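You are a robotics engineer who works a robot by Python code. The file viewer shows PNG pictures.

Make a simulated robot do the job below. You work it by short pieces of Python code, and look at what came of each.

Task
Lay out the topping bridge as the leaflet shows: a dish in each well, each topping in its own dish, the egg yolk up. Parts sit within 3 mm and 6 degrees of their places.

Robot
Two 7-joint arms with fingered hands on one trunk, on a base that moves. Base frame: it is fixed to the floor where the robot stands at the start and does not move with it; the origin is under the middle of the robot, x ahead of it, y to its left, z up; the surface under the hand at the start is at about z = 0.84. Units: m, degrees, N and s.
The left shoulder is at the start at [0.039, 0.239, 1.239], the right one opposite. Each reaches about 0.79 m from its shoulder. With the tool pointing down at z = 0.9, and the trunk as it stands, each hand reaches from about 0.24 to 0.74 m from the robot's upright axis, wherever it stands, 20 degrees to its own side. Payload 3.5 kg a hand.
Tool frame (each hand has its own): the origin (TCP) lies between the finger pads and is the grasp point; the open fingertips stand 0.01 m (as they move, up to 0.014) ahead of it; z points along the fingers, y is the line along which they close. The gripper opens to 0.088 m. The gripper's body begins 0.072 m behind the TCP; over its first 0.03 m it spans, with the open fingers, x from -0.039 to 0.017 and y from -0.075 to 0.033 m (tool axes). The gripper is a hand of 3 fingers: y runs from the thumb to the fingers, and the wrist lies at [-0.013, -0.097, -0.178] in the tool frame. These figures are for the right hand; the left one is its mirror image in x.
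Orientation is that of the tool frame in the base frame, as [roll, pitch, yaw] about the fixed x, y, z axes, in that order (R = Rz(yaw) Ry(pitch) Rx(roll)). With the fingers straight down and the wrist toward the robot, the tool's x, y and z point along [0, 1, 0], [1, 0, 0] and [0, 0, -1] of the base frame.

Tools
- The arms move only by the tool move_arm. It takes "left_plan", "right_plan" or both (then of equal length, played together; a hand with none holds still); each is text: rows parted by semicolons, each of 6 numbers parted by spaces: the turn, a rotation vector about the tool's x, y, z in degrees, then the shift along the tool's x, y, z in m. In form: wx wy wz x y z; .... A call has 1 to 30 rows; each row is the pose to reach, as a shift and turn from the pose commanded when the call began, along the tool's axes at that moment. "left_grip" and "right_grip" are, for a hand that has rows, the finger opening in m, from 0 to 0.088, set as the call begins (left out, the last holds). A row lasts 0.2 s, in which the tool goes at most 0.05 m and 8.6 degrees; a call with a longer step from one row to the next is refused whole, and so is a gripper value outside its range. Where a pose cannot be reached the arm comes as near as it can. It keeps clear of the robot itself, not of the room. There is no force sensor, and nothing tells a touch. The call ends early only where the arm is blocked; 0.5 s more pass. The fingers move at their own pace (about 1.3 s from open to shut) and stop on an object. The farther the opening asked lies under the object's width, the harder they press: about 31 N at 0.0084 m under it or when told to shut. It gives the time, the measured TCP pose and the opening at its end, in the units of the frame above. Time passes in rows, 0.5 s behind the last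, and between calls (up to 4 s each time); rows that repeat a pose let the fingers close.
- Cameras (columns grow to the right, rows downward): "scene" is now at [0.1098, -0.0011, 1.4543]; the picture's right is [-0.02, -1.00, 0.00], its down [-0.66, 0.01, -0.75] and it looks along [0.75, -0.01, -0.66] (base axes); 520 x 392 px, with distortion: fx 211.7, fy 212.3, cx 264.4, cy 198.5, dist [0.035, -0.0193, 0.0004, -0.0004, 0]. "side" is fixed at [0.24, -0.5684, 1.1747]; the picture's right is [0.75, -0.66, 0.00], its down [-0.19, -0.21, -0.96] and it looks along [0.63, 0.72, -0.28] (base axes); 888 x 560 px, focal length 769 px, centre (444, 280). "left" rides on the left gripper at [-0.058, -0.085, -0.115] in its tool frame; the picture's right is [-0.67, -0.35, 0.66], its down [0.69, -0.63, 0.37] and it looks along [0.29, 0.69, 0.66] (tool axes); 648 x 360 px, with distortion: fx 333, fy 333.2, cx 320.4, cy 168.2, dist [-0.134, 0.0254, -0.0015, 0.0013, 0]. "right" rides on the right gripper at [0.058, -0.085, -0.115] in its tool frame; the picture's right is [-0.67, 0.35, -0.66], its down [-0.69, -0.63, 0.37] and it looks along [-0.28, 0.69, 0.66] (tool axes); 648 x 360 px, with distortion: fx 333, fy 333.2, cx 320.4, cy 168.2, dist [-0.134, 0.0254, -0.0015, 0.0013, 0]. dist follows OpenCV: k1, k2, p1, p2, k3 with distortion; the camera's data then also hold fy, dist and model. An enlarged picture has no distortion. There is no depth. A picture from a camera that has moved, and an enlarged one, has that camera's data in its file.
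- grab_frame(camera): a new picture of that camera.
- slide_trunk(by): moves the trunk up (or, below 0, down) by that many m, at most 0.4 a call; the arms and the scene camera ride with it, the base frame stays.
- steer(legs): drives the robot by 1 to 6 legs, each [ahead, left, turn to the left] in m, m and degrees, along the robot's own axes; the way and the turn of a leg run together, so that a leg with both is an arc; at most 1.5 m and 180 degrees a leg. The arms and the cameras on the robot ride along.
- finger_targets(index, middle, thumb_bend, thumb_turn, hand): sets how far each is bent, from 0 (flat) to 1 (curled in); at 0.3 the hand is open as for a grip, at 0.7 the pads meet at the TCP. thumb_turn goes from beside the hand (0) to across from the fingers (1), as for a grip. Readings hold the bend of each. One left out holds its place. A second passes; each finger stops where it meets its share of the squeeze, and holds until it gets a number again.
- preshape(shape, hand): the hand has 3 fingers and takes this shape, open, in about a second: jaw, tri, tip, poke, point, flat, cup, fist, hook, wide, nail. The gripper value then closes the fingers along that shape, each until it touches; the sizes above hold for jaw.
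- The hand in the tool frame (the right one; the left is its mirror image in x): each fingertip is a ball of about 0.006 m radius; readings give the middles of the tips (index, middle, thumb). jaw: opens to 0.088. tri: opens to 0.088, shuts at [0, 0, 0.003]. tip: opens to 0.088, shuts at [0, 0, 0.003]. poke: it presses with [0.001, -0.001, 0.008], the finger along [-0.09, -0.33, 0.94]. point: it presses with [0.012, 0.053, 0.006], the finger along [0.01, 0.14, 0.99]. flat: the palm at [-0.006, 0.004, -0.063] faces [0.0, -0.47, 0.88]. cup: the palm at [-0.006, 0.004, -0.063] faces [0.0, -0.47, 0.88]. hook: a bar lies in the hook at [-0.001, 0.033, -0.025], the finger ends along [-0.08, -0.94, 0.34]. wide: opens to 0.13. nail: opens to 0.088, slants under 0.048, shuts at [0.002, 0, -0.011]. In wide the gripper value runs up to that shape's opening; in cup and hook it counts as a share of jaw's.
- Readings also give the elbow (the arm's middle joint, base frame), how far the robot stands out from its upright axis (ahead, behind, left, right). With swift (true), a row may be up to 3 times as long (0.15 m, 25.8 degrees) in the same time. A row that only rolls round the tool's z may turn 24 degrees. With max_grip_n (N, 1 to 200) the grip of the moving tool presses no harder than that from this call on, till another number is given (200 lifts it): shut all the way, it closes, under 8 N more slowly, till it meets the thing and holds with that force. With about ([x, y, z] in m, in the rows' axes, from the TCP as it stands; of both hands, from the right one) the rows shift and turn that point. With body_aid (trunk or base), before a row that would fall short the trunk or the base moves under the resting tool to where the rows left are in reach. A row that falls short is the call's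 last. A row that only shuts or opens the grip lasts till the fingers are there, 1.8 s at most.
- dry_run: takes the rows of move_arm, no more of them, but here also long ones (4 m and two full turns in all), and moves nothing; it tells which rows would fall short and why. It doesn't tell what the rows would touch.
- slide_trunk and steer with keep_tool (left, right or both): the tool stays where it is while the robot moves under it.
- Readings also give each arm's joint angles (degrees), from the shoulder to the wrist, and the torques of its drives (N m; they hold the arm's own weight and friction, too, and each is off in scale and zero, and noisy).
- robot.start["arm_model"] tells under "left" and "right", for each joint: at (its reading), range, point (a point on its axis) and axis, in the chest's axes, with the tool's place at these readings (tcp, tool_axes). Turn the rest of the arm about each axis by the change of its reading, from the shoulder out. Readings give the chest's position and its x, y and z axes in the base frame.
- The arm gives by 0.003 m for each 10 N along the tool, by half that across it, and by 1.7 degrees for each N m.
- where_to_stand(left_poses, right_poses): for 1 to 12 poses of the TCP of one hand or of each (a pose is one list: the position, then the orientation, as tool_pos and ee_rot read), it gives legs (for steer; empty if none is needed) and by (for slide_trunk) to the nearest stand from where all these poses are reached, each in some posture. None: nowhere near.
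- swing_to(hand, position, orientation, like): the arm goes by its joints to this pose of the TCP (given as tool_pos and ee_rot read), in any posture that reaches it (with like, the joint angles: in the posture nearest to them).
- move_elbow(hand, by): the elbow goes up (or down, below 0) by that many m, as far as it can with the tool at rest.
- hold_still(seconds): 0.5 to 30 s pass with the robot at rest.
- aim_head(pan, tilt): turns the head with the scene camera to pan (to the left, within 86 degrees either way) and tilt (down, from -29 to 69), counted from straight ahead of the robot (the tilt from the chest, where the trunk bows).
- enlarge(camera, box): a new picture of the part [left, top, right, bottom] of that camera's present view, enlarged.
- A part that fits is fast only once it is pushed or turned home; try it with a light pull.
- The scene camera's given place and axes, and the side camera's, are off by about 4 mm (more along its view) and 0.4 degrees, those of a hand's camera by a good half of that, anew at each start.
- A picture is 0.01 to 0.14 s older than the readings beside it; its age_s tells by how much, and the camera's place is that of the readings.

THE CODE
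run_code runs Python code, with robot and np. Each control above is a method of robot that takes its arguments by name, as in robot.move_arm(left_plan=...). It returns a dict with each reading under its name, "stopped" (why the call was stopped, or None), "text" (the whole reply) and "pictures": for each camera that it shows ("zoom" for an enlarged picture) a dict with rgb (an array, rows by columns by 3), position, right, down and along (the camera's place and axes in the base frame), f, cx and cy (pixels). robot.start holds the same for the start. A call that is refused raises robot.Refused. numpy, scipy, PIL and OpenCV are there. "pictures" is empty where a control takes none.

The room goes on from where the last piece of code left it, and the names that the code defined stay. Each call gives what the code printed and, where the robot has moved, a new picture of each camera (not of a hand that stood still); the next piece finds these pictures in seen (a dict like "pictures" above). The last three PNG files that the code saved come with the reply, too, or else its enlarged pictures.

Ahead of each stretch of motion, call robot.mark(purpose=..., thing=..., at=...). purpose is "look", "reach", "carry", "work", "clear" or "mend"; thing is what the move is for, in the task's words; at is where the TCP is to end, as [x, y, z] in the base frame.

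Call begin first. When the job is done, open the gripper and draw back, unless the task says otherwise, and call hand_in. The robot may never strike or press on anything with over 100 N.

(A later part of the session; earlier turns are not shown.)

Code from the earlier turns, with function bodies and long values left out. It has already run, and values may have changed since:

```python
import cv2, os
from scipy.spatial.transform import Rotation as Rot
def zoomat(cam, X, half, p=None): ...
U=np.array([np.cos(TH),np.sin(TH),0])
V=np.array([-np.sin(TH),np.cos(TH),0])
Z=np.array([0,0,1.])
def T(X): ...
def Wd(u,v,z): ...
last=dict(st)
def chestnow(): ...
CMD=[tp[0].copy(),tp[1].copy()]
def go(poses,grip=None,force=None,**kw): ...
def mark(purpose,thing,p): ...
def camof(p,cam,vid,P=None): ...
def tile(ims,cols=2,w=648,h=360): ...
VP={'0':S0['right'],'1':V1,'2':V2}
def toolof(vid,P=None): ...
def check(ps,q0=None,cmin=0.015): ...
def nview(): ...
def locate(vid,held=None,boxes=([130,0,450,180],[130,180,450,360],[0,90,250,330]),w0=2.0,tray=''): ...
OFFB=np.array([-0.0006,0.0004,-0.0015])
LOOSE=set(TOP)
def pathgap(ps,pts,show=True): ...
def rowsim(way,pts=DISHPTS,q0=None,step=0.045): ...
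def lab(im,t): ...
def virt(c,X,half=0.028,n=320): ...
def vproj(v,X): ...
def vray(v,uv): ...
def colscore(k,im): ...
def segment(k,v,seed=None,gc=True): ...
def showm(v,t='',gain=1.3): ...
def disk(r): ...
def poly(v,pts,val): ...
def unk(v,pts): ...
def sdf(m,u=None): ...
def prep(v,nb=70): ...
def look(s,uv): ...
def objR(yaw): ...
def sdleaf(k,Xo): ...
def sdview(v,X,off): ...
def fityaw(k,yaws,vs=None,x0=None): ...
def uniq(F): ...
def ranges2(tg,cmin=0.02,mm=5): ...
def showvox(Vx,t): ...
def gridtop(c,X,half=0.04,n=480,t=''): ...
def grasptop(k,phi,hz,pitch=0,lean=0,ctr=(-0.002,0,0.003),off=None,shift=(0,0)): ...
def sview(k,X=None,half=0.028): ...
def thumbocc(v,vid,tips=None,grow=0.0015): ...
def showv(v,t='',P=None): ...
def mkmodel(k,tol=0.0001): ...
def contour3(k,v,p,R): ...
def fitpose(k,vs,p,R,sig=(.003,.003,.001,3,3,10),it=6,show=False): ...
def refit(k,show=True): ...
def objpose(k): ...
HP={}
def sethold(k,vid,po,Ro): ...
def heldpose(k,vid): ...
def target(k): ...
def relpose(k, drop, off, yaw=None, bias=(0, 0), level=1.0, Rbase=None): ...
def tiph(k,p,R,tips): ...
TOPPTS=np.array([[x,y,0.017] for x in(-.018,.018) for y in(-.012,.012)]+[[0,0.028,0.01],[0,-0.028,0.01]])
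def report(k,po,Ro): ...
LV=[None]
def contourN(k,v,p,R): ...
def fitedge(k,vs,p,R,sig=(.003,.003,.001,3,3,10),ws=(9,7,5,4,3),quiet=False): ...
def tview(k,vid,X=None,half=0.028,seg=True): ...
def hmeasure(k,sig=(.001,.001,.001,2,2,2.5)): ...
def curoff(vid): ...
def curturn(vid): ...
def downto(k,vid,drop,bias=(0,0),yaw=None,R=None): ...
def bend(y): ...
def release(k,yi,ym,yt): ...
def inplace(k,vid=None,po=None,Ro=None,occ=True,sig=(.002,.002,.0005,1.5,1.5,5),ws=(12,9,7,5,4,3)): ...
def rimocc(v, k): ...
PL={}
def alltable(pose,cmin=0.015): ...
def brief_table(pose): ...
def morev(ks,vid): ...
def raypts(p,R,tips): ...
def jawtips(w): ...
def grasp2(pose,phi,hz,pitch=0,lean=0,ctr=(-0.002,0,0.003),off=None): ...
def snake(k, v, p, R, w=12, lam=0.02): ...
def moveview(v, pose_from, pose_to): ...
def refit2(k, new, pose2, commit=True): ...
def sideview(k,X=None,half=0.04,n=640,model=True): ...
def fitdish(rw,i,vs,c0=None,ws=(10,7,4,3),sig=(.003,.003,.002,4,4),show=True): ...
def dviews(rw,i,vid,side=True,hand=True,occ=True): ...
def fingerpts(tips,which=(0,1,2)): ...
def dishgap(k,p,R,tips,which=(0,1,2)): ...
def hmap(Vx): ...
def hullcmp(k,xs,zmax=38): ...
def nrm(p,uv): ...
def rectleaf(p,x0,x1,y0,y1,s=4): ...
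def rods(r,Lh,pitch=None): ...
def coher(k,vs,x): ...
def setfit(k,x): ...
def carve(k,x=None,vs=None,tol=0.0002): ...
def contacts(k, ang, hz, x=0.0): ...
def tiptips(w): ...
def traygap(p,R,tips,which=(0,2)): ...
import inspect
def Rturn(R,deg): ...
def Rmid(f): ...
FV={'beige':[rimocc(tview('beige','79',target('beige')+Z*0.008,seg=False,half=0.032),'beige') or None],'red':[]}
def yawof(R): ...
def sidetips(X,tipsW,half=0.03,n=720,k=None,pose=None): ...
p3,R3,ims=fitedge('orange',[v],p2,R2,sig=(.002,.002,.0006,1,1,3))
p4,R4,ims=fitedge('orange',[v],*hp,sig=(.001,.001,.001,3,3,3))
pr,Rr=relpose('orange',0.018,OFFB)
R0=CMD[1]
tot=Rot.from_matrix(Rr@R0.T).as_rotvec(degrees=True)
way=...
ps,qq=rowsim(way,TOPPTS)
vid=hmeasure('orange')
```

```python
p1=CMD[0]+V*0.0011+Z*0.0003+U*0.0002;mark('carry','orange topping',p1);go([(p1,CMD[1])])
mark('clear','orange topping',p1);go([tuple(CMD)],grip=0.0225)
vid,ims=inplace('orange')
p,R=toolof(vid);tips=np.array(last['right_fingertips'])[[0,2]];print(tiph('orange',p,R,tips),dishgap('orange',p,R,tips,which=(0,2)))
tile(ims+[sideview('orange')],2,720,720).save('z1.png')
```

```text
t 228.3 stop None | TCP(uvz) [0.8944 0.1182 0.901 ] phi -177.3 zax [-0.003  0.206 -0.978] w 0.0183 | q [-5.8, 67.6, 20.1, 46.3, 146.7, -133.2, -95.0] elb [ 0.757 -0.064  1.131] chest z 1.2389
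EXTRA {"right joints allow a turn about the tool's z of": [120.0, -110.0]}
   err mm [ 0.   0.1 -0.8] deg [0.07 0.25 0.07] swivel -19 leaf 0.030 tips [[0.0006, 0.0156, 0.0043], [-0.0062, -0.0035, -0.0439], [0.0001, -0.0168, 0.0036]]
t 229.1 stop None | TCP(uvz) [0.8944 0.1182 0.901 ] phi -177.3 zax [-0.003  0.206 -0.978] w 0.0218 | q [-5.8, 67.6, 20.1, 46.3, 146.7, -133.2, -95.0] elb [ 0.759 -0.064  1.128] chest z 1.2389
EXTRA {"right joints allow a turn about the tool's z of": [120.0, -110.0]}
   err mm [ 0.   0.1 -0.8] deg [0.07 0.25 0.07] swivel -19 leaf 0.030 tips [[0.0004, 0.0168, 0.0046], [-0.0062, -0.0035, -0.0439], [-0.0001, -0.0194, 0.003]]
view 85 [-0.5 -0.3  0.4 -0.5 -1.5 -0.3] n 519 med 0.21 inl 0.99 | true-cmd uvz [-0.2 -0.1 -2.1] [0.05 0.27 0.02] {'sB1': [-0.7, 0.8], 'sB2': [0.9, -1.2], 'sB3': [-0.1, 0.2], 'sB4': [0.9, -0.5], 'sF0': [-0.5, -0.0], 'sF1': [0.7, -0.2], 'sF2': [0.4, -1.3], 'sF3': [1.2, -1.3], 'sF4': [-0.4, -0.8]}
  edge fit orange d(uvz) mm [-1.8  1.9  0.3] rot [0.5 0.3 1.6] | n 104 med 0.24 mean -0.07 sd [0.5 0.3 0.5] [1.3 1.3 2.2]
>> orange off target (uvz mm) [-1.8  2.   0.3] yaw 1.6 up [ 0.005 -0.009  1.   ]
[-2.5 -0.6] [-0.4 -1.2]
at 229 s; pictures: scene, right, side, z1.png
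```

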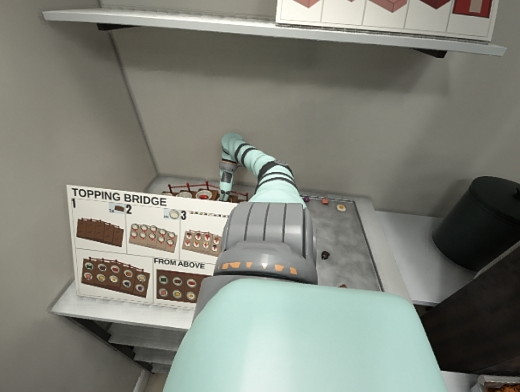

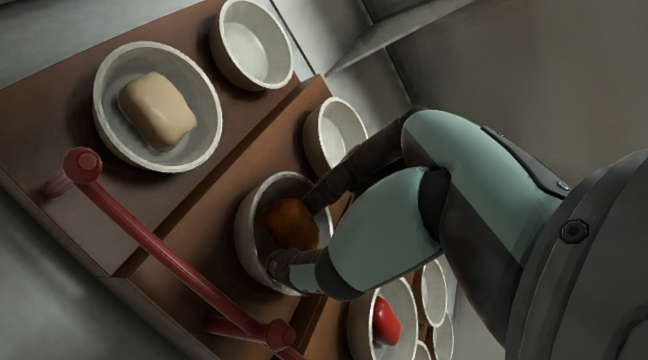

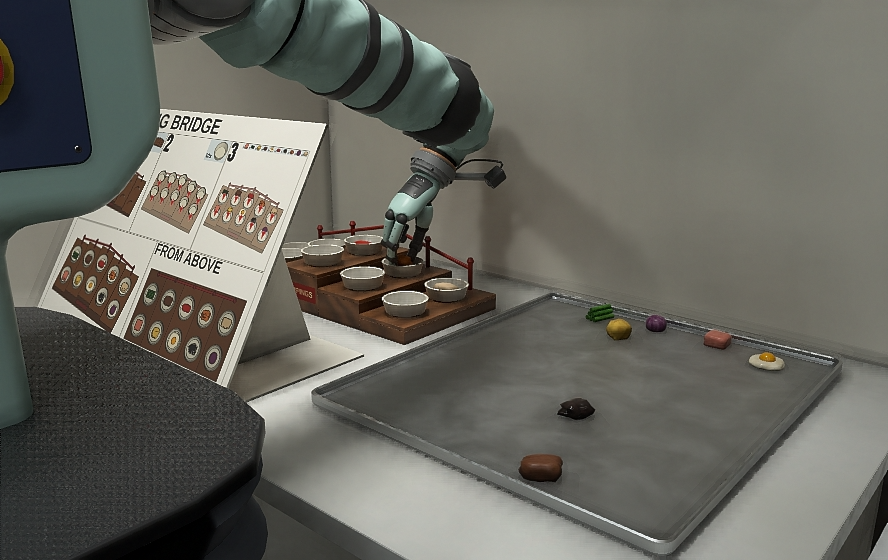

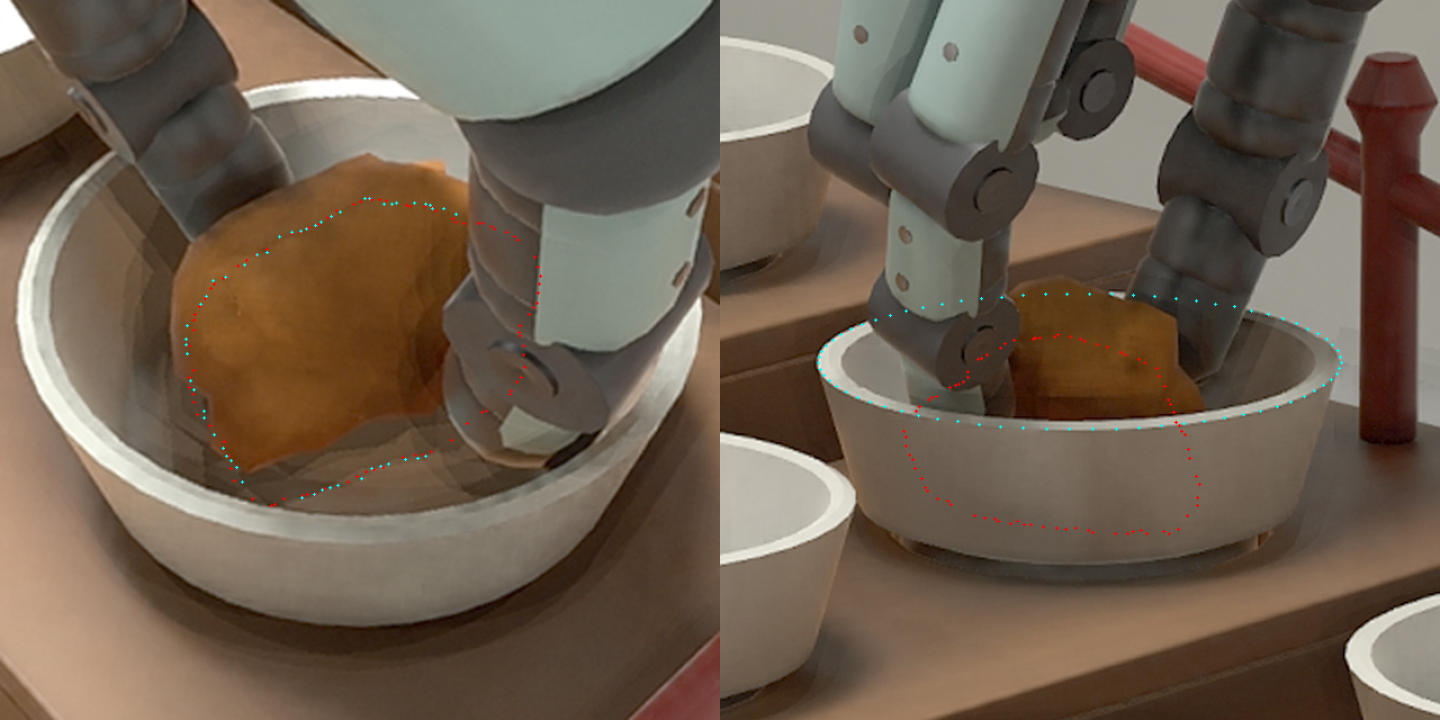

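```python
vid=nview();ob=locate(vid,w0=3.0);hp=heldpose('orange',vid)
v=thumbocc(tview('orange',vid,hp[0]+Z*0.008,seg=False),vid)
p5,R5,ims=fitedge('orange',[v],*hp,sig=(.002,.002,.002,5,5,5));report('orange',p5,R5)
p,R=toolof(vid);tips=np.array(last['right_fingertips'])[[0,2]];print(((p+tips@R.T-p5)@R5*1e3).round(1))
tile(ims+[sidetips(p5+Z*0.008,(p+tips@R.T),k='orange',pose=(p5,R5),half=0.036)],2,800,800).save('z1.png')
```

```text
view 86 [-0.5 -0.3  0.4 -0.4 -1.4 -0.2] n 516 med 0.21 inl 0.99 | true-cmd uvz [-0.2 -0.1 -2.2] [0.05 0.28 0.02] {'sB1': [-0.7, 0.8], 'sB2': [0.9, -1.2], 'sB3': [-0.1, 0.2], 'sB4': [0.9, -0.5], 'sF0': [-0.5, -0.0], 'sF1': [0.8, -0.3], 'sF2': [0.4, -1.3], 'sF3': [1.3, -1.3], 'sF4': [-0.4, -0.8]}
  edge fit orange d(uvz) mm [ 0.5 -0.1  0.3] rot [-1.   0.6  0.1] | n 111 med 0.14 mean 0.01 sd [1.1 0.5 1.2] [2.3 2.3 2.3]
>> orange off target (uvz mm) [-0.4 -0.7  7.8] yaw 0.5 up [0.001 0.028 1.   ]
[[-17.1   0.4   7.3]
 [ 19.    1.8   9.3]]
at 229 s; pictures: z1.png
```

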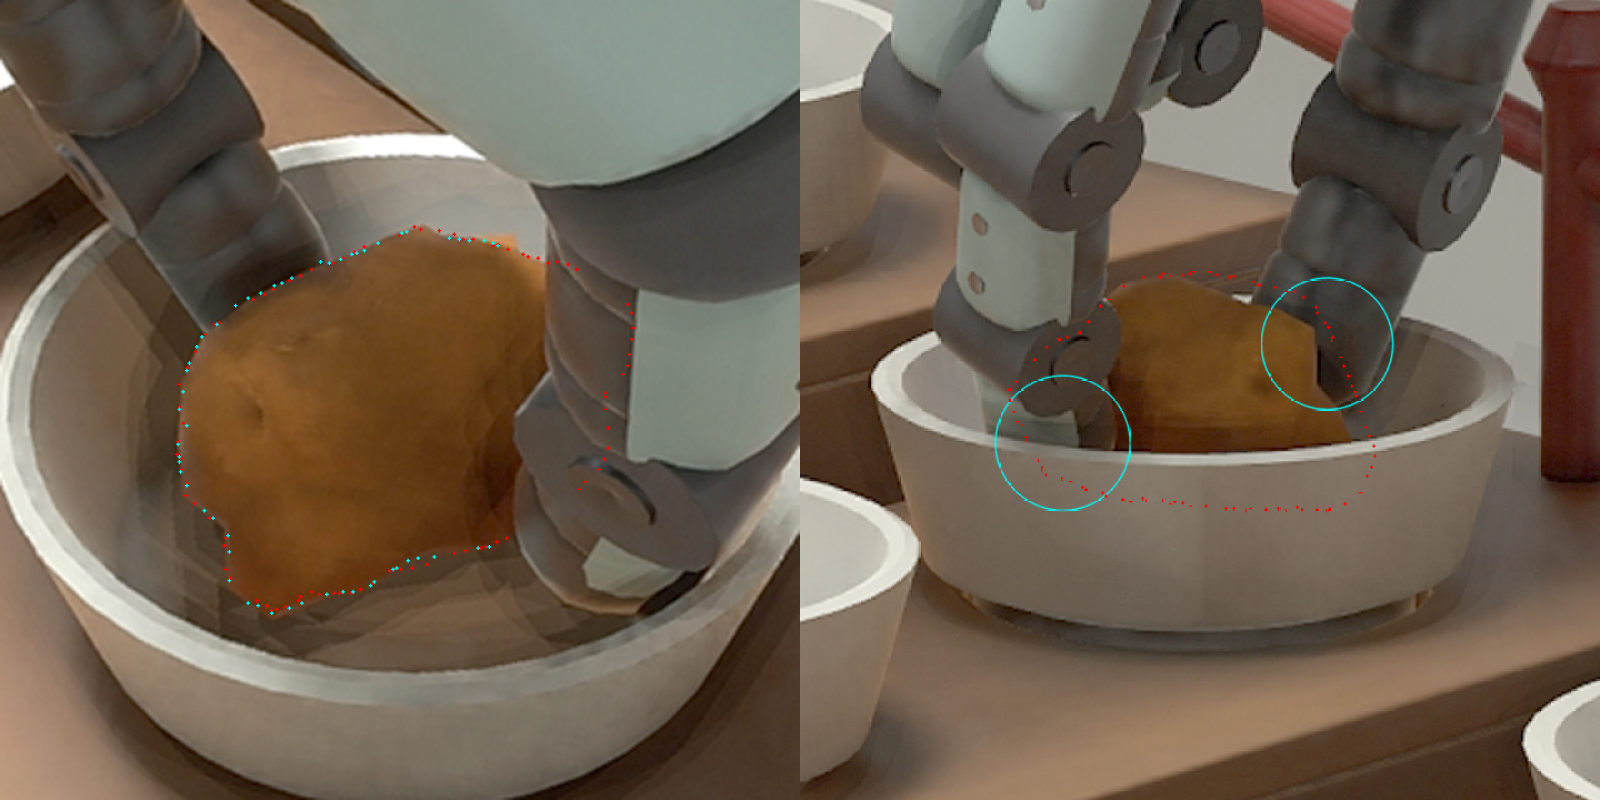

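```python
go([tuple(CMD)],grip=0.0257)
vid,ims=inplace('orange')
p,R=toolof(vid);tips=np.array(last['right_fingertips'])[[0,2]];print(tiph('orange',p,R,tips),dishgap('orange',p,R,tips,which=(0,2)))
tile(ims+[sideview('orange')],2,720,720).save('z1.png')
```

```text
t 229.8 stop None | TCP(uvz) [0.8944 0.1182 0.9011] phi -177.3 zax [-0.003  0.206 -0.978] w 0.0271 | q [-5.8, 67.6, 20.1, 46.3, 146.8, -133.2, -95.0] elb [ 0.756 -0.064  1.132] chest z 1.2389
EXTRA {"right joints allow a turn about the tool's z of": [120.0, -110.0]}
   err mm [ 0.   0.1 -0.7] deg [0.07 0.25 0.07] swivel -19 leaf 0.030 tips [[0.0018, 0.0181, 0.0026], [-0.0062, -0.0035, -0.0439], [0.0004, -0.019, 0.0018]]
view 87 [-0.7 -0.2  0.4 -0.2 -1.3  0. ] n 516 med 0.26 inl 0.98 | true-cmd uvz [-0.2 -0.1 -2.2] [0.01 0.28 0.03] {'sB1': [-0.7, 0.8], 'sB2': [0.9, -1.2], 'sB3': [-0.6, -0.2], 'sB4': [0.9, -0.5], 'sF0': [-0.4, -0.1], 'sF1': [0.8, -0.3], 'sF3': [1.2, -1.3], 'sF4': [-0.4, -0.7]}
  edge fit orange d(uvz) mm [-2.8 -0.3  0.1] rot [ 0.2 -0.2  2.2] | n 118 med 0.12 mean 0.03 sd [0.4 0.3 0.5] [1.3 1.2 1.9]
>> orange off target (uvz mm) [-2.8 -0.3  0.1] yaw 2.2 up [-0.003 -0.004  1.   ]
[-0.9  0.4] [-0.9 -1. ]
at 230 s; pictures: scene, right, side, z1.png
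```

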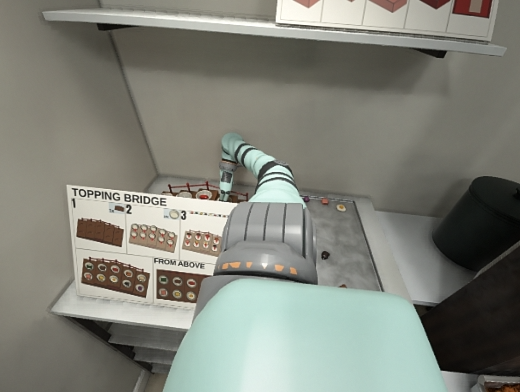

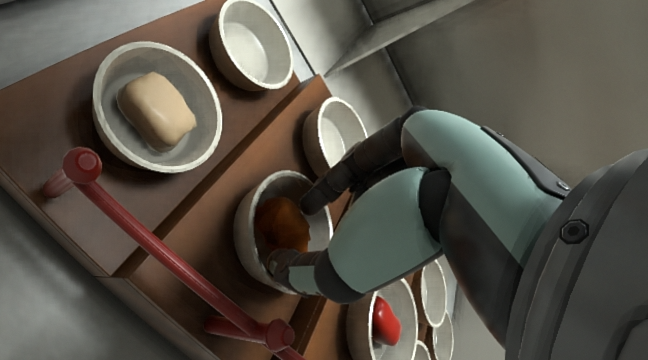

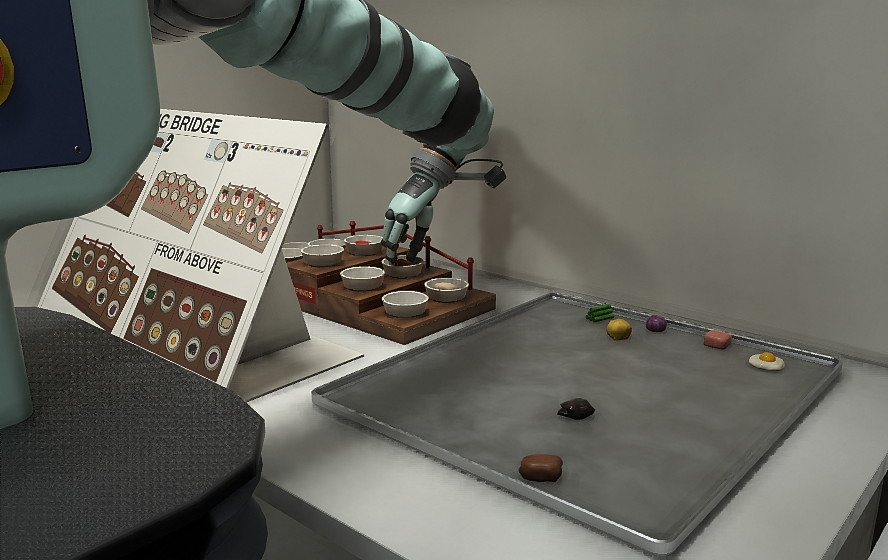

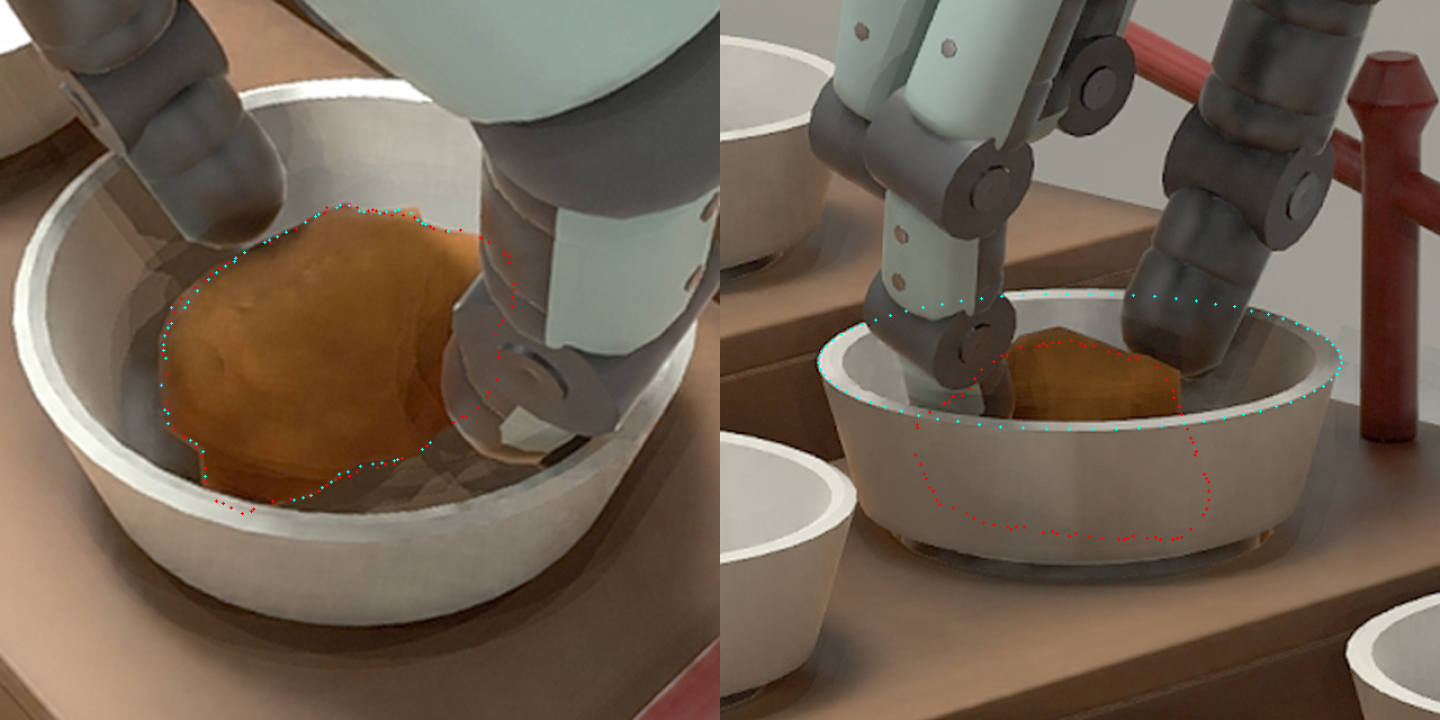

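```python
go([tuple(CMD)],grip=0.021,force=2)
vid,ims=inplace('orange')
p,R=toolof(vid);tips=np.array(last['right_fingertips'])[[0,2]];print(tiph('orange',p,R,tips),dishgap('orange',p,R,tips,which=(0,2)));po_,Ro_=PL['orange'];print(((p+tips@R.T-po_)@Ro_*1e3).round(1))
tile(ims+[sideview('orange')],2,720,720).save('z1.png')
```

```text
t 230.7 stop None | TCP(uvz) [0.8945 0.1182 0.901 ] phi -177.3 zax [-0.003  0.206 -0.978] w 0.0231 | q [-5.8, 67.6, 20.1, 46.3, 146.7, -133.2, -95.0] elb [ 0.756 -0.066  1.131] chest z 1.2389
EXTRA {"right joints allow a turn about the tool's z of": [120.0, -110.0]}
   err mm [ 0.1  0.  -0.8] deg [0.07 0.25 0.07] swivel -19 leaf 0.030 tips [[0.0003, 0.0146, 0.004], [-0.0073, -0.0024, -0.0418], [0.0001, -0.0186, 0.0017]]
view 88 [-0.4 -0.3  0.4 -0.6 -1.8 -0.1] n 520 med 0.22 inl 0.99 | true-cmd uvz [-0.2 -0.1 -2.1] [0.06 0.29 0.03] {'sB1': [-0.7, 0.7], 'sB2': [0.9, -1.2], 'sB3': [0.2, 0.1], 'sB4': [0.9, -0.5], 'sF0': [-0.4, -0.1], 'sF1': [0.8, -0.4], 'sF2': [0.3, -1.3], 'sF3': [1.3, -1.3], 'sF4': [-0.4, -0.8]}
  edge fit orange d(uvz) mm [-2.2 -0.1  0.1] rot [ 0.1 -0.   1.6] | n 107 med 0.16 mean 0.02 sd [0.5 0.3 0.5] [1.3 1.2 2. ]
>> orange off target (uvz mm) [-2.2 -0.   0.1] yaw 1.6 up [-0.    -0.002  1.   ]
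[-1.9  0.7] [1.6 0.2]
[[-13.3   0.4  15.6]
 [ 19.9   0.6  18.1]]
at 231 s; pictures: scene, right, side, z1.png
```

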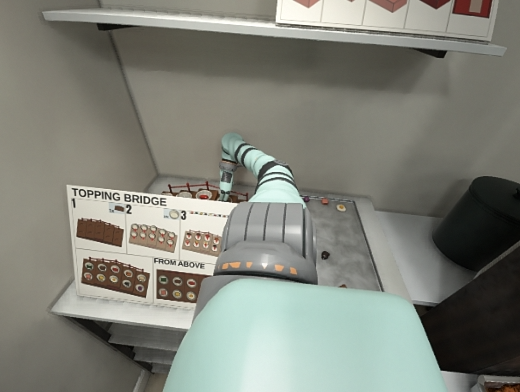

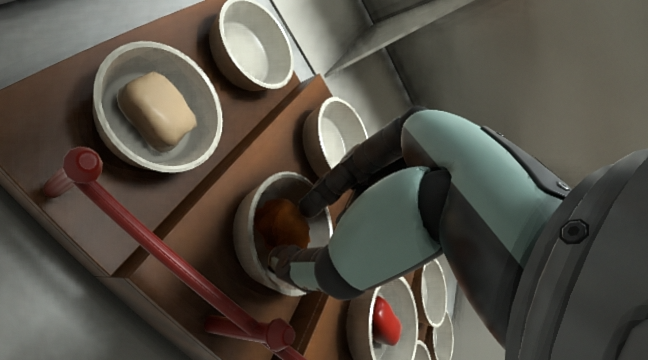

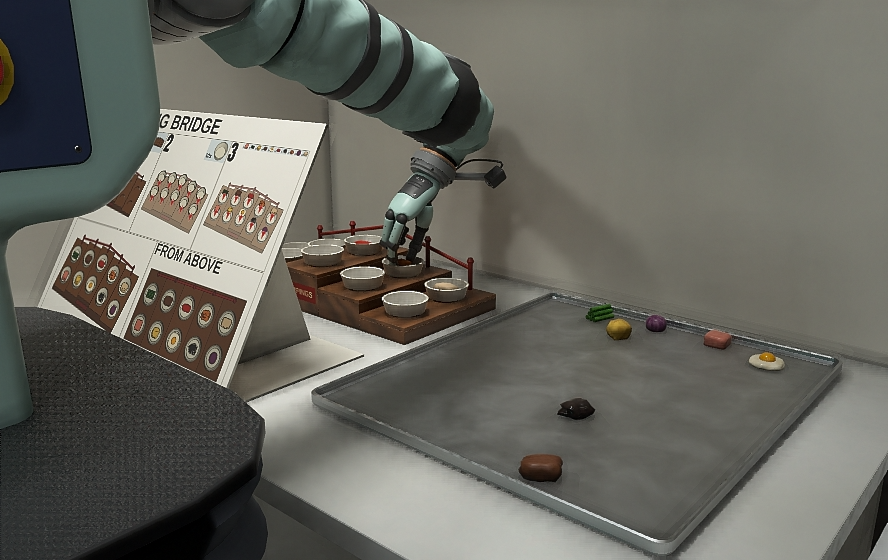

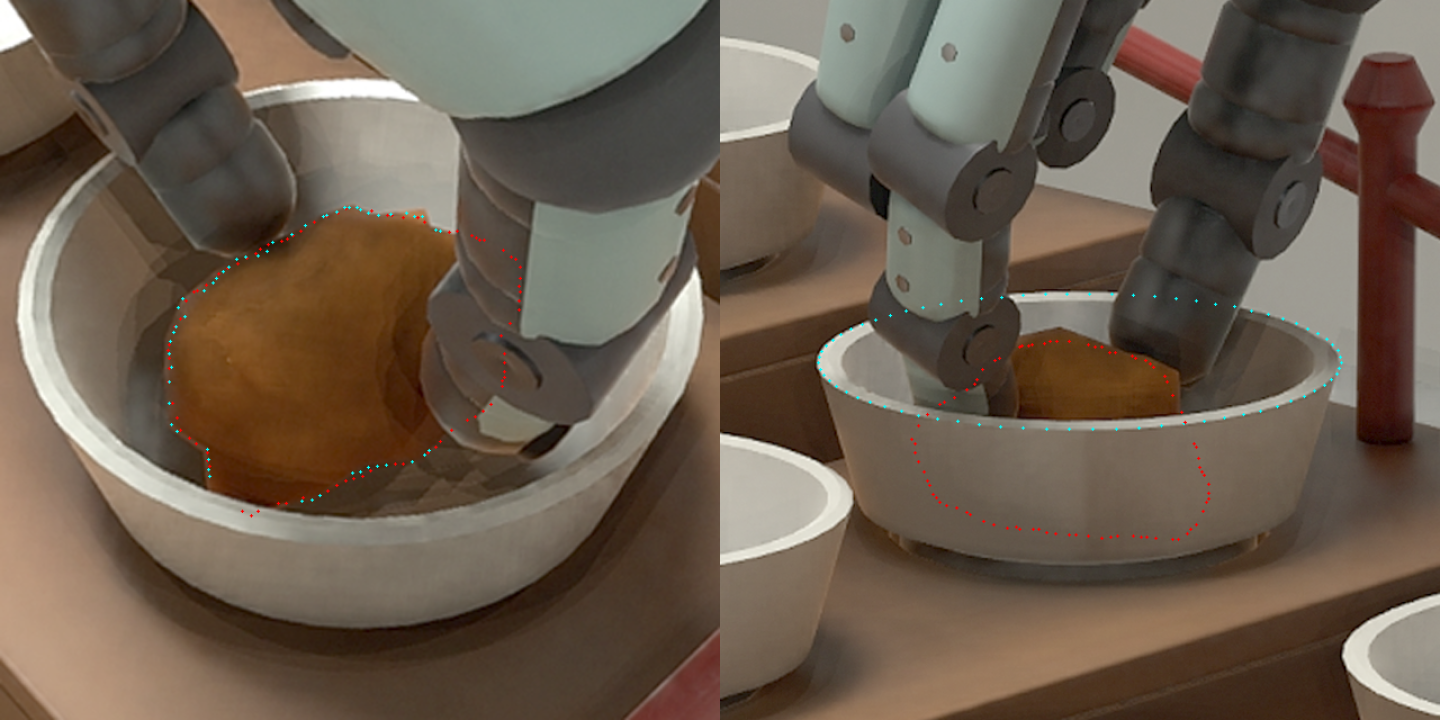

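```python
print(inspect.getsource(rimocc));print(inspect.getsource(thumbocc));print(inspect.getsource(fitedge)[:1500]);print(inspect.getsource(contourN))
for n in range(52,89):
    if str(n) in VP: print(n,T(VP[str(n)]['position']).round(3),T(toolof(str(n))[0]).round(4))
```

```text
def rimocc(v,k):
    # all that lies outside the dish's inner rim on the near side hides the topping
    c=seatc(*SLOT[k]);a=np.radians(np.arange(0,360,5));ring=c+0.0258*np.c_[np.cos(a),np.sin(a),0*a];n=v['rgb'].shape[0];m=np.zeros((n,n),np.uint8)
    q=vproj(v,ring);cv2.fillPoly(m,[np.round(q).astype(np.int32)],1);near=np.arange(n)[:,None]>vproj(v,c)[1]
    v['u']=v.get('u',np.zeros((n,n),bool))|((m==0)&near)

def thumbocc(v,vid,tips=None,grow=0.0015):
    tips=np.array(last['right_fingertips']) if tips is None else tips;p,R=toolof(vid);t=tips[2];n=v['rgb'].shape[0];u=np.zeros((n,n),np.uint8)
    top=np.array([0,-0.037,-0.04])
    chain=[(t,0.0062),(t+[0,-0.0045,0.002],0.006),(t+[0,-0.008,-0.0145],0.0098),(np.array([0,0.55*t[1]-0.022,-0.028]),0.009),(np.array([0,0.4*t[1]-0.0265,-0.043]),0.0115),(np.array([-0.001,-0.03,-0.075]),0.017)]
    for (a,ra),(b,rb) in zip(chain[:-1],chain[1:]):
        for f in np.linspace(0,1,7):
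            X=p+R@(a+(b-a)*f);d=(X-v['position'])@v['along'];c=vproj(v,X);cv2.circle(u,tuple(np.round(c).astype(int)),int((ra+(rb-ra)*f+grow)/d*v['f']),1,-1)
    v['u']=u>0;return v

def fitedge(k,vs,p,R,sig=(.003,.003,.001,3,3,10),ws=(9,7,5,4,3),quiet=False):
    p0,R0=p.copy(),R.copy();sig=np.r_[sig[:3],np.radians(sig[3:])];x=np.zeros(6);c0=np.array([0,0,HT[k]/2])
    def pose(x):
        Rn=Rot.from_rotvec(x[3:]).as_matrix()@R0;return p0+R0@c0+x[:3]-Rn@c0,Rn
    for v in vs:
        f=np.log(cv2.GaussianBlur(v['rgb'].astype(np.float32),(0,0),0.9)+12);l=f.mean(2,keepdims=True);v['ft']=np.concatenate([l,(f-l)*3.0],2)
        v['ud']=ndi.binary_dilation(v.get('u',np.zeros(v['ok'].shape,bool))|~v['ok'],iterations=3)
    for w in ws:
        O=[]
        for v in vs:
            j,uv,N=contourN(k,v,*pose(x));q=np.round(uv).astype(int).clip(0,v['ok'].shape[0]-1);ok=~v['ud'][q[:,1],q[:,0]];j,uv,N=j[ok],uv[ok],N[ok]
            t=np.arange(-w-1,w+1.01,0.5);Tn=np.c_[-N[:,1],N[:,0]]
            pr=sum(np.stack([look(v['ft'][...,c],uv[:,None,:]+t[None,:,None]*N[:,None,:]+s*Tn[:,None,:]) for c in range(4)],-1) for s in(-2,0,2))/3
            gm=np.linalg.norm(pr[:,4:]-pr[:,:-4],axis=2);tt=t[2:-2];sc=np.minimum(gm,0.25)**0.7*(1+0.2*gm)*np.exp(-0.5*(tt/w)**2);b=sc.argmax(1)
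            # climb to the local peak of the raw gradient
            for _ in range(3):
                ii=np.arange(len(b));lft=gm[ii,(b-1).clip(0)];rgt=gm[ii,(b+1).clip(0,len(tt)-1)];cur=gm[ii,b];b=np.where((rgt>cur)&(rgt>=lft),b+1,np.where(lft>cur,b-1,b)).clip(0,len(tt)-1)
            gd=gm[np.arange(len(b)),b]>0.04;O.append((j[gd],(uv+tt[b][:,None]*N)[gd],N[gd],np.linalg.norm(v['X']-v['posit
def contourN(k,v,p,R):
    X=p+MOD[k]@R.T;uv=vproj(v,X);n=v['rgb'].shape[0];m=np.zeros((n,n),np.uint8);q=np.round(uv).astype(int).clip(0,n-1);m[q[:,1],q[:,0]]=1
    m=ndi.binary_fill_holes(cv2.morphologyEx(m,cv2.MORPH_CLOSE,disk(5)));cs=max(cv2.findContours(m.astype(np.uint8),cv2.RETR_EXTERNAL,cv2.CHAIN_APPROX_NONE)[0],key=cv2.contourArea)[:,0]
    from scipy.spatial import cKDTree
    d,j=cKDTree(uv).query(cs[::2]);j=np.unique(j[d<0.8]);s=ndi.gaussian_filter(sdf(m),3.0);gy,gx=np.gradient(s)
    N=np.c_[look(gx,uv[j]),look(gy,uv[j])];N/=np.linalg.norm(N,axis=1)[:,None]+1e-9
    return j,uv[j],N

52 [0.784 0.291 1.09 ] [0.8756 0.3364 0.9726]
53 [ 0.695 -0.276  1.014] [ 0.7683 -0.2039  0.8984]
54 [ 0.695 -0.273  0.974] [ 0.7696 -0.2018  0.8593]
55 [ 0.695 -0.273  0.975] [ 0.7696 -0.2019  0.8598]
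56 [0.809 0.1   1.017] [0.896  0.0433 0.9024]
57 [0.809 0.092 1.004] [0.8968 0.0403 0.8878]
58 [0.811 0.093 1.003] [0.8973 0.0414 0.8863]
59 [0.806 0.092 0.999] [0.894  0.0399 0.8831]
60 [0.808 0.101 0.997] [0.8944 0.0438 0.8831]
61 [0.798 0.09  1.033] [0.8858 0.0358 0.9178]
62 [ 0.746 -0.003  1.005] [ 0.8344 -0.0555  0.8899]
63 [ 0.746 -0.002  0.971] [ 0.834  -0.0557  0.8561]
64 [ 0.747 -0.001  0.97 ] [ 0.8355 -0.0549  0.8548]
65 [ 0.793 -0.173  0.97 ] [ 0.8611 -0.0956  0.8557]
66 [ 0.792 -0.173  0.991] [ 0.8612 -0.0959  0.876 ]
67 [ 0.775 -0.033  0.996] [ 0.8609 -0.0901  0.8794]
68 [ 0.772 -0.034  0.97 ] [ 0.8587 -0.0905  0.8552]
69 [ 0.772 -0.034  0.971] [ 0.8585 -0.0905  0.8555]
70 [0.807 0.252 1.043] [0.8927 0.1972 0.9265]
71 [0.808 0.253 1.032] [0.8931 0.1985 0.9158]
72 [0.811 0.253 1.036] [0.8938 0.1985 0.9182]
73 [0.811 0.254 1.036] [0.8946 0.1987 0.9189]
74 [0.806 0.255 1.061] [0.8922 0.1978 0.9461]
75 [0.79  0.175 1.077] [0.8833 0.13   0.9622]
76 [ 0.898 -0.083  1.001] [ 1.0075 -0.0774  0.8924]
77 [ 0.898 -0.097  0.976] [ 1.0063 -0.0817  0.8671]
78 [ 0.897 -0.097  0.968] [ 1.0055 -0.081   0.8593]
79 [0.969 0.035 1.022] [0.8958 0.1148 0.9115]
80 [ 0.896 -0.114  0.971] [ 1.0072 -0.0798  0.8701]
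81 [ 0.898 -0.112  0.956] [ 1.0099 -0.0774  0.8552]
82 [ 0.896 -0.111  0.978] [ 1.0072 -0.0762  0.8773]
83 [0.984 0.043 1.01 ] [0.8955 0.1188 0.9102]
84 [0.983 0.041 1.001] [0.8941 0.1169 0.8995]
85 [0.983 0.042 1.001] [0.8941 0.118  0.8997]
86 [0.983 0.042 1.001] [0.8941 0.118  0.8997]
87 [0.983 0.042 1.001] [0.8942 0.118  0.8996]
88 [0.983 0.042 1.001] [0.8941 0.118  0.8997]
at 231 s; pictures: none, as the robot has not moved
```

```python
def handocc(v,vid,X,tips=None,grow=0.001,allf=False):
    tips=np.array(last['right_fingertips']) if tips is None else tips;p,R=toolof(vid);n=v['rgb'].shape[0];u=np.zeros((n,n),np.uint8)
    for j,t in enumerate(tips):
        if t[2]<-0.02: continue
        s=np.sign(t[1]);y=abs(t[1])
        if not allf and ((p+R@t)-X)@v['along']>0.006: continue
        chain=[(t,0.0062),(t+[0,s*0.0045,0.002],0.006),(t+[0,s*0.008,-0.0135],0.0098),(np.array([t[0],s*(0.55*y+0.022),-0.028]),0.009),(np.array([t[0],s*(0.4*y+0.0265),-0.043]),0.0115)]
        for (a,ra),(b,rb) in zip(chain[:-1],chain[1:]):
            for f in np.linspace(0,1,7):
                Y=p+R@(a+(b-a)*f);d=(Y-v['position'])@v['along'];c=vproj(v,Y);cv2.circle(u,tuple(np.round(c).astype(int)),int((ra+(rb-ra)*f+grow)/d*v['f']),1,-1)
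    v['u']=v.get('u',np.zeros((n,n),bool))|(u>0);return v
def sidev(k,X,vid=None,half=0.032,rim=True):
    v=virt(camof(zoomat('side',X,half*1.15),'side',None),X,half);v['X']=np.array(X).copy()
    if rim: rimocc(v,k)
    if vid: handocc(v,vid,X)
    return v
vs_=sidev('orange',target('orange')+Z*0.008,vid);vh=LV[0]
pj,Rj,ims=fitedge('orange',[vh,vs_],PL['orange'][0]+Wd(.001,-.0007,.0015)-Wd(0,0,0),PL['orange'][1],sig=(.002,.002,.002,1.5,1.5,4),ws=(7,5,4,3));report('orange',pj,Rj)
tile(ims,2,720,720).save('z1.png')
```

```text
edge fit orange d(uvz) mm [-0.6  0.4 -0.9] rot [ 0.  -0.2  0.1] | n 154 med 0.17 mean 0.03 sd [0.2 0.2 0.2] [1.1 1.1 1.7]
>> orange off target (uvz mm) [-1.8 -0.4  0.7] yaw 1.8 up [-0.003 -0.002  1.   ]
at 231 s; pictures: z1.png
```

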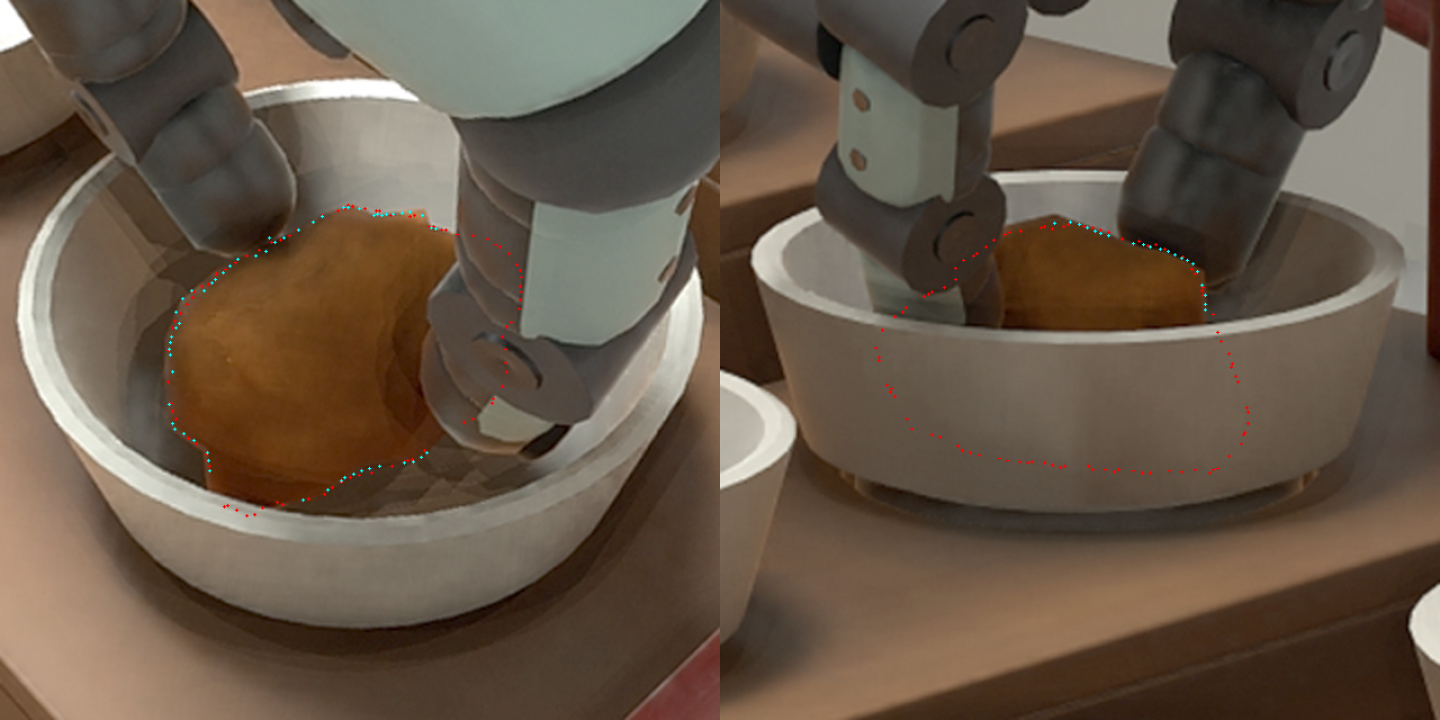

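```python
mark('carry','orange topping',CMD[0]);go([tuple(CMD)],grip=0.0176,force=2)
vid,ims=inplace('orange',None,*PL['orange'])
p,R=toolof(vid);tips=np.array(last['right_fingertips'])[[0,2]];print(tiph('orange',p,R,tips),dishgap('orange',p,R,tips,which=(0,2)));po_,Ro_=PL['orange'];print(((p+tips@R.T-po_)@Ro_*1e3).round(1))
vs_=sidev('orange',target('orange')+Z*0.008,vid);vh=LV[0]
pj,Rj,ims=fitedge('orange',[vh,vs_],PL['orange'][0]+Wd(.001,-.0007,.0015)-Wd(0,0,0),PL['orange'][1],sig=(.002,.002,.002,1.5,1.5,4),ws=(7,5,4,3));report('orange',pj,Rj)
tile(ims,2,720,720).save('z1.png')
```

```text
t 231.8 stop None | TCP(uvz) [0.8946 0.1183 0.9013] phi -177.3 zax [-0.003  0.206 -0.978] w 0.0199 | q [-5.7, 67.6, 20.1, 46.2, 146.8, -133.2, -95.0] elb [ 0.759 -0.066  1.13 ] chest z 1.2389
EXTRA {"right joints allow a turn about the tool's z of": [120.0, -110.0]}
   err mm [ 0.2  0.1 -0.5] deg [0.07 0.25 0.07] swivel -19 leaf 0.030 tips [[0.0005, 0.0135, 0.003], [-0.0075, -0.0034, -0.042], [0.0001, -0.0143, 0.0024]]
view 89 [-0.5 -0.3  0.4 -0.1 -1.5 -0.1] n 515 med 0.22 inl 0.98 | true-cmd uvz [ 0.  -0.  -1.9] [0.04 0.28 0.01] {'sB1': [-0.7, 0.7], 'sB2': [0.9, -1.2], 'sB3': [0.3, 0.1], 'sB4': [0.9, -0.5], 'sF0': [-0.4, -0.2], 'sF1': [0.9, -0.4], 'sF3': [1.3, -1.3], 'sF4': [-0.4, -0.8]}
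  edge fit orange d(uvz) mm [-0.2 -0.2  0. ] rot [-0.1 -0.2  0.3] | n 103 med 0.21 mean 0.04 sd [0.5 0.3 0.5] [1.4 1.2 2. ]
>> orange off target (uvz mm) [-2.4 -0.3  0.1] yaw 2.0 up [-0.004  0.001  1.   ]
[-0.7  0.1] [3.1 4.3]
[[-11.7   0.3  16.8]
 [ 16.1   0.8  17.6]]
  edge fit orange d(uvz) mm [-0.6  0.4 -1. ] rot [ 0.1 -0.2 -0. ] | n 144 med 0.19 mean 0.05 sd [0.2 0.2 0.2] [1.2 1.2 1.8]
>> orange off target (uvz mm) [-2.  -0.5  0.6] yaw 1.9 up [-0.007 -0.     1.   ]
at 232 s; pictures: scene, side, z1.png
```

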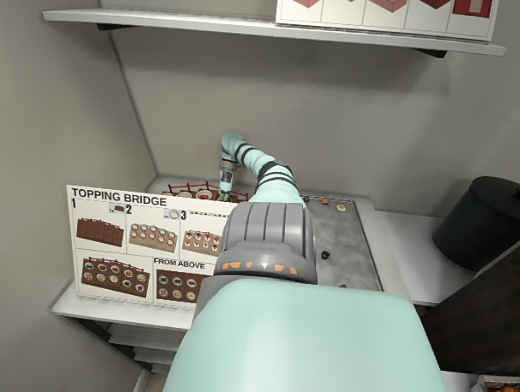

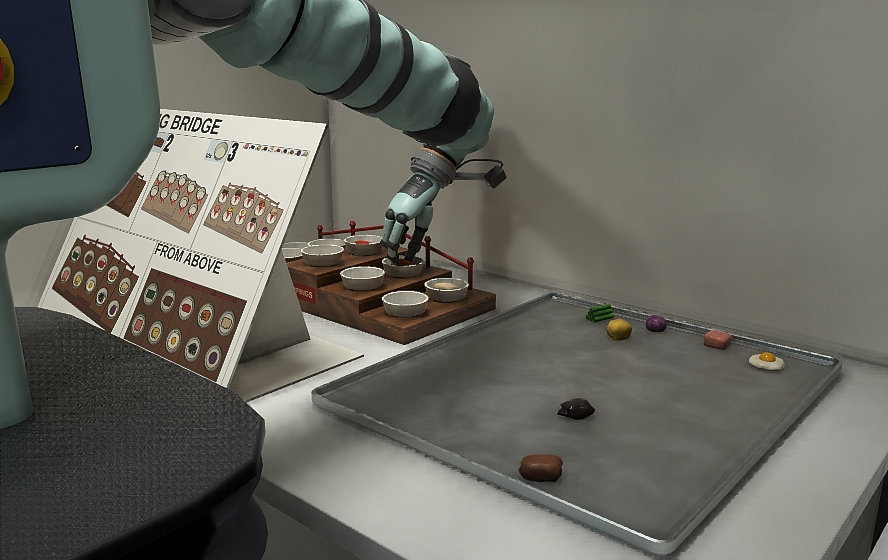

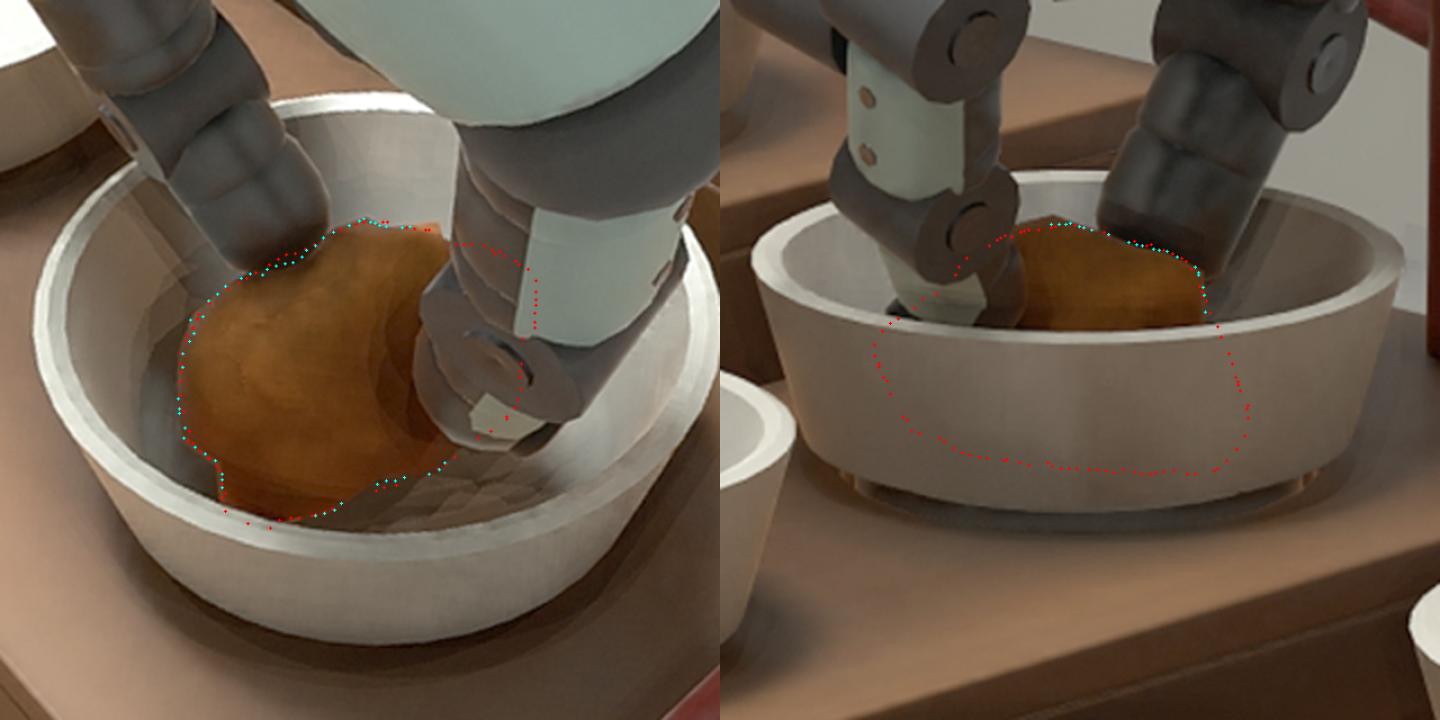

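```python
p1=CMD[0]-Z*0.0023+U*0.0005+V*0.0003;mark('carry','orange topping',p1);go([(p1,CMD[1])])
def jointfit(k,vid=None,p0=None):
    vid,ims=inplace(k,vid,*(PL[k] if p0 is None else p0))
    p,R=toolof(vid);tips=np.array(last['right_fingertips']);wh=(0,1,2)
    if tips[1][2]<-0.02: tips=tips[[0,2]];wh=(0,2)
    print('tip h',tiph(k,p,R,tips),'gap',dishgap(k,p,R,tips,which=wh));po_,Ro_=PL[k];print(((p+tips@R.T-po_)@Ro_*1e3).round(1).tolist())
    vs_=sidev(k,target(k)+Z*0.008,vid);vh=LV[0];ray=VP[vid]['position']-po_;ray/=ray[2]
    pj,Rj,ims=fitedge(k,[vh,vs_],po_+ray*0.001,Ro_,sig=(.002,.002,.002,1.5,1.5,4),ws=(7,5,4,3));report(k,pj,Rj)
    tile(ims,2,720,720).save('z1.png');FV.setdefault(k,[]);return vid,vh,vs_
vid,vh,vs_=jointfit('orange')
```

```text
t 232.4 stop None | TCP(uvz) [0.8947 0.1182 0.9005] phi -177.3 zax [-0.003  0.206 -0.978] w 0.0186 | q [-5.4, 67.5, 20.0, 45.7, 146.5, -133.3, -95.3] elb [ 0.757 -0.061  1.132] chest z 1.2399
EXTRA {"right joints allow a turn about the tool's z of": [120.0, -110.0]}
   err mm [-0.2 -0.2  1. ] deg [0.07 0.25 0.07] swivel -19 leaf 0.028 tips [[0.0005, 0.0135, 0.003], [-0.0077, -0.0028, -0.043], [0.0001, -0.0143, 0.0024]]
view 90 [-0.5 -0.2  0.4 -0.3 -1.5  0. ] n 518 med 0.24 inl 0.99 | true-cmd uvz [-0.4 -0.4 -0.4] [0.08 0.23 0.02] {'sB1': [-0.7, 0.6], 'sB2': [0.9, -1.3], 'sB3': [0.3, 0.1], 'sB4': [0.9, -0.5], 'sF0': [-0.3, -0.2], 'sF1': [0.9, -0.5], 'sF2': [0.3, -1.3], 'sF3': [1.3, -1.3], 'sF4': [-0.4, -0.8]}
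  edge fit orange d(uvz) mm [ 0.1  0.1 -0.1] rot [-0.1 -0.4 -0.2] | n 86 med 0.25 mean 0.09 sd [0.5 0.3 0.5] [1.4 1.3 2.3]
>> orange off target (uvz mm) [-2.2 -0.2  0.1] yaw 1.8 up [-0.01   0.002  1.   ]
tip h [-1.4 -0.6] gap [3. 4.]
[[-11.7, 0.1, 16.2], [16.1, 0.7, 16.8]]
  edge fit orange d(uvz) mm [-0.4  0.3 -0.5] rot [ 0.  -0.2  0. ] | n 138 med 0.21 mean 0.08 sd [0.2 0.2 0.2] [1.2 1.2 1.9]
>> orange off target (uvz mm) [-1.9 -0.5  0.6] yaw 1.8 up [-0.014  0.001  1.   ]
at 232 s; pictures: scene, side, z1.png
```

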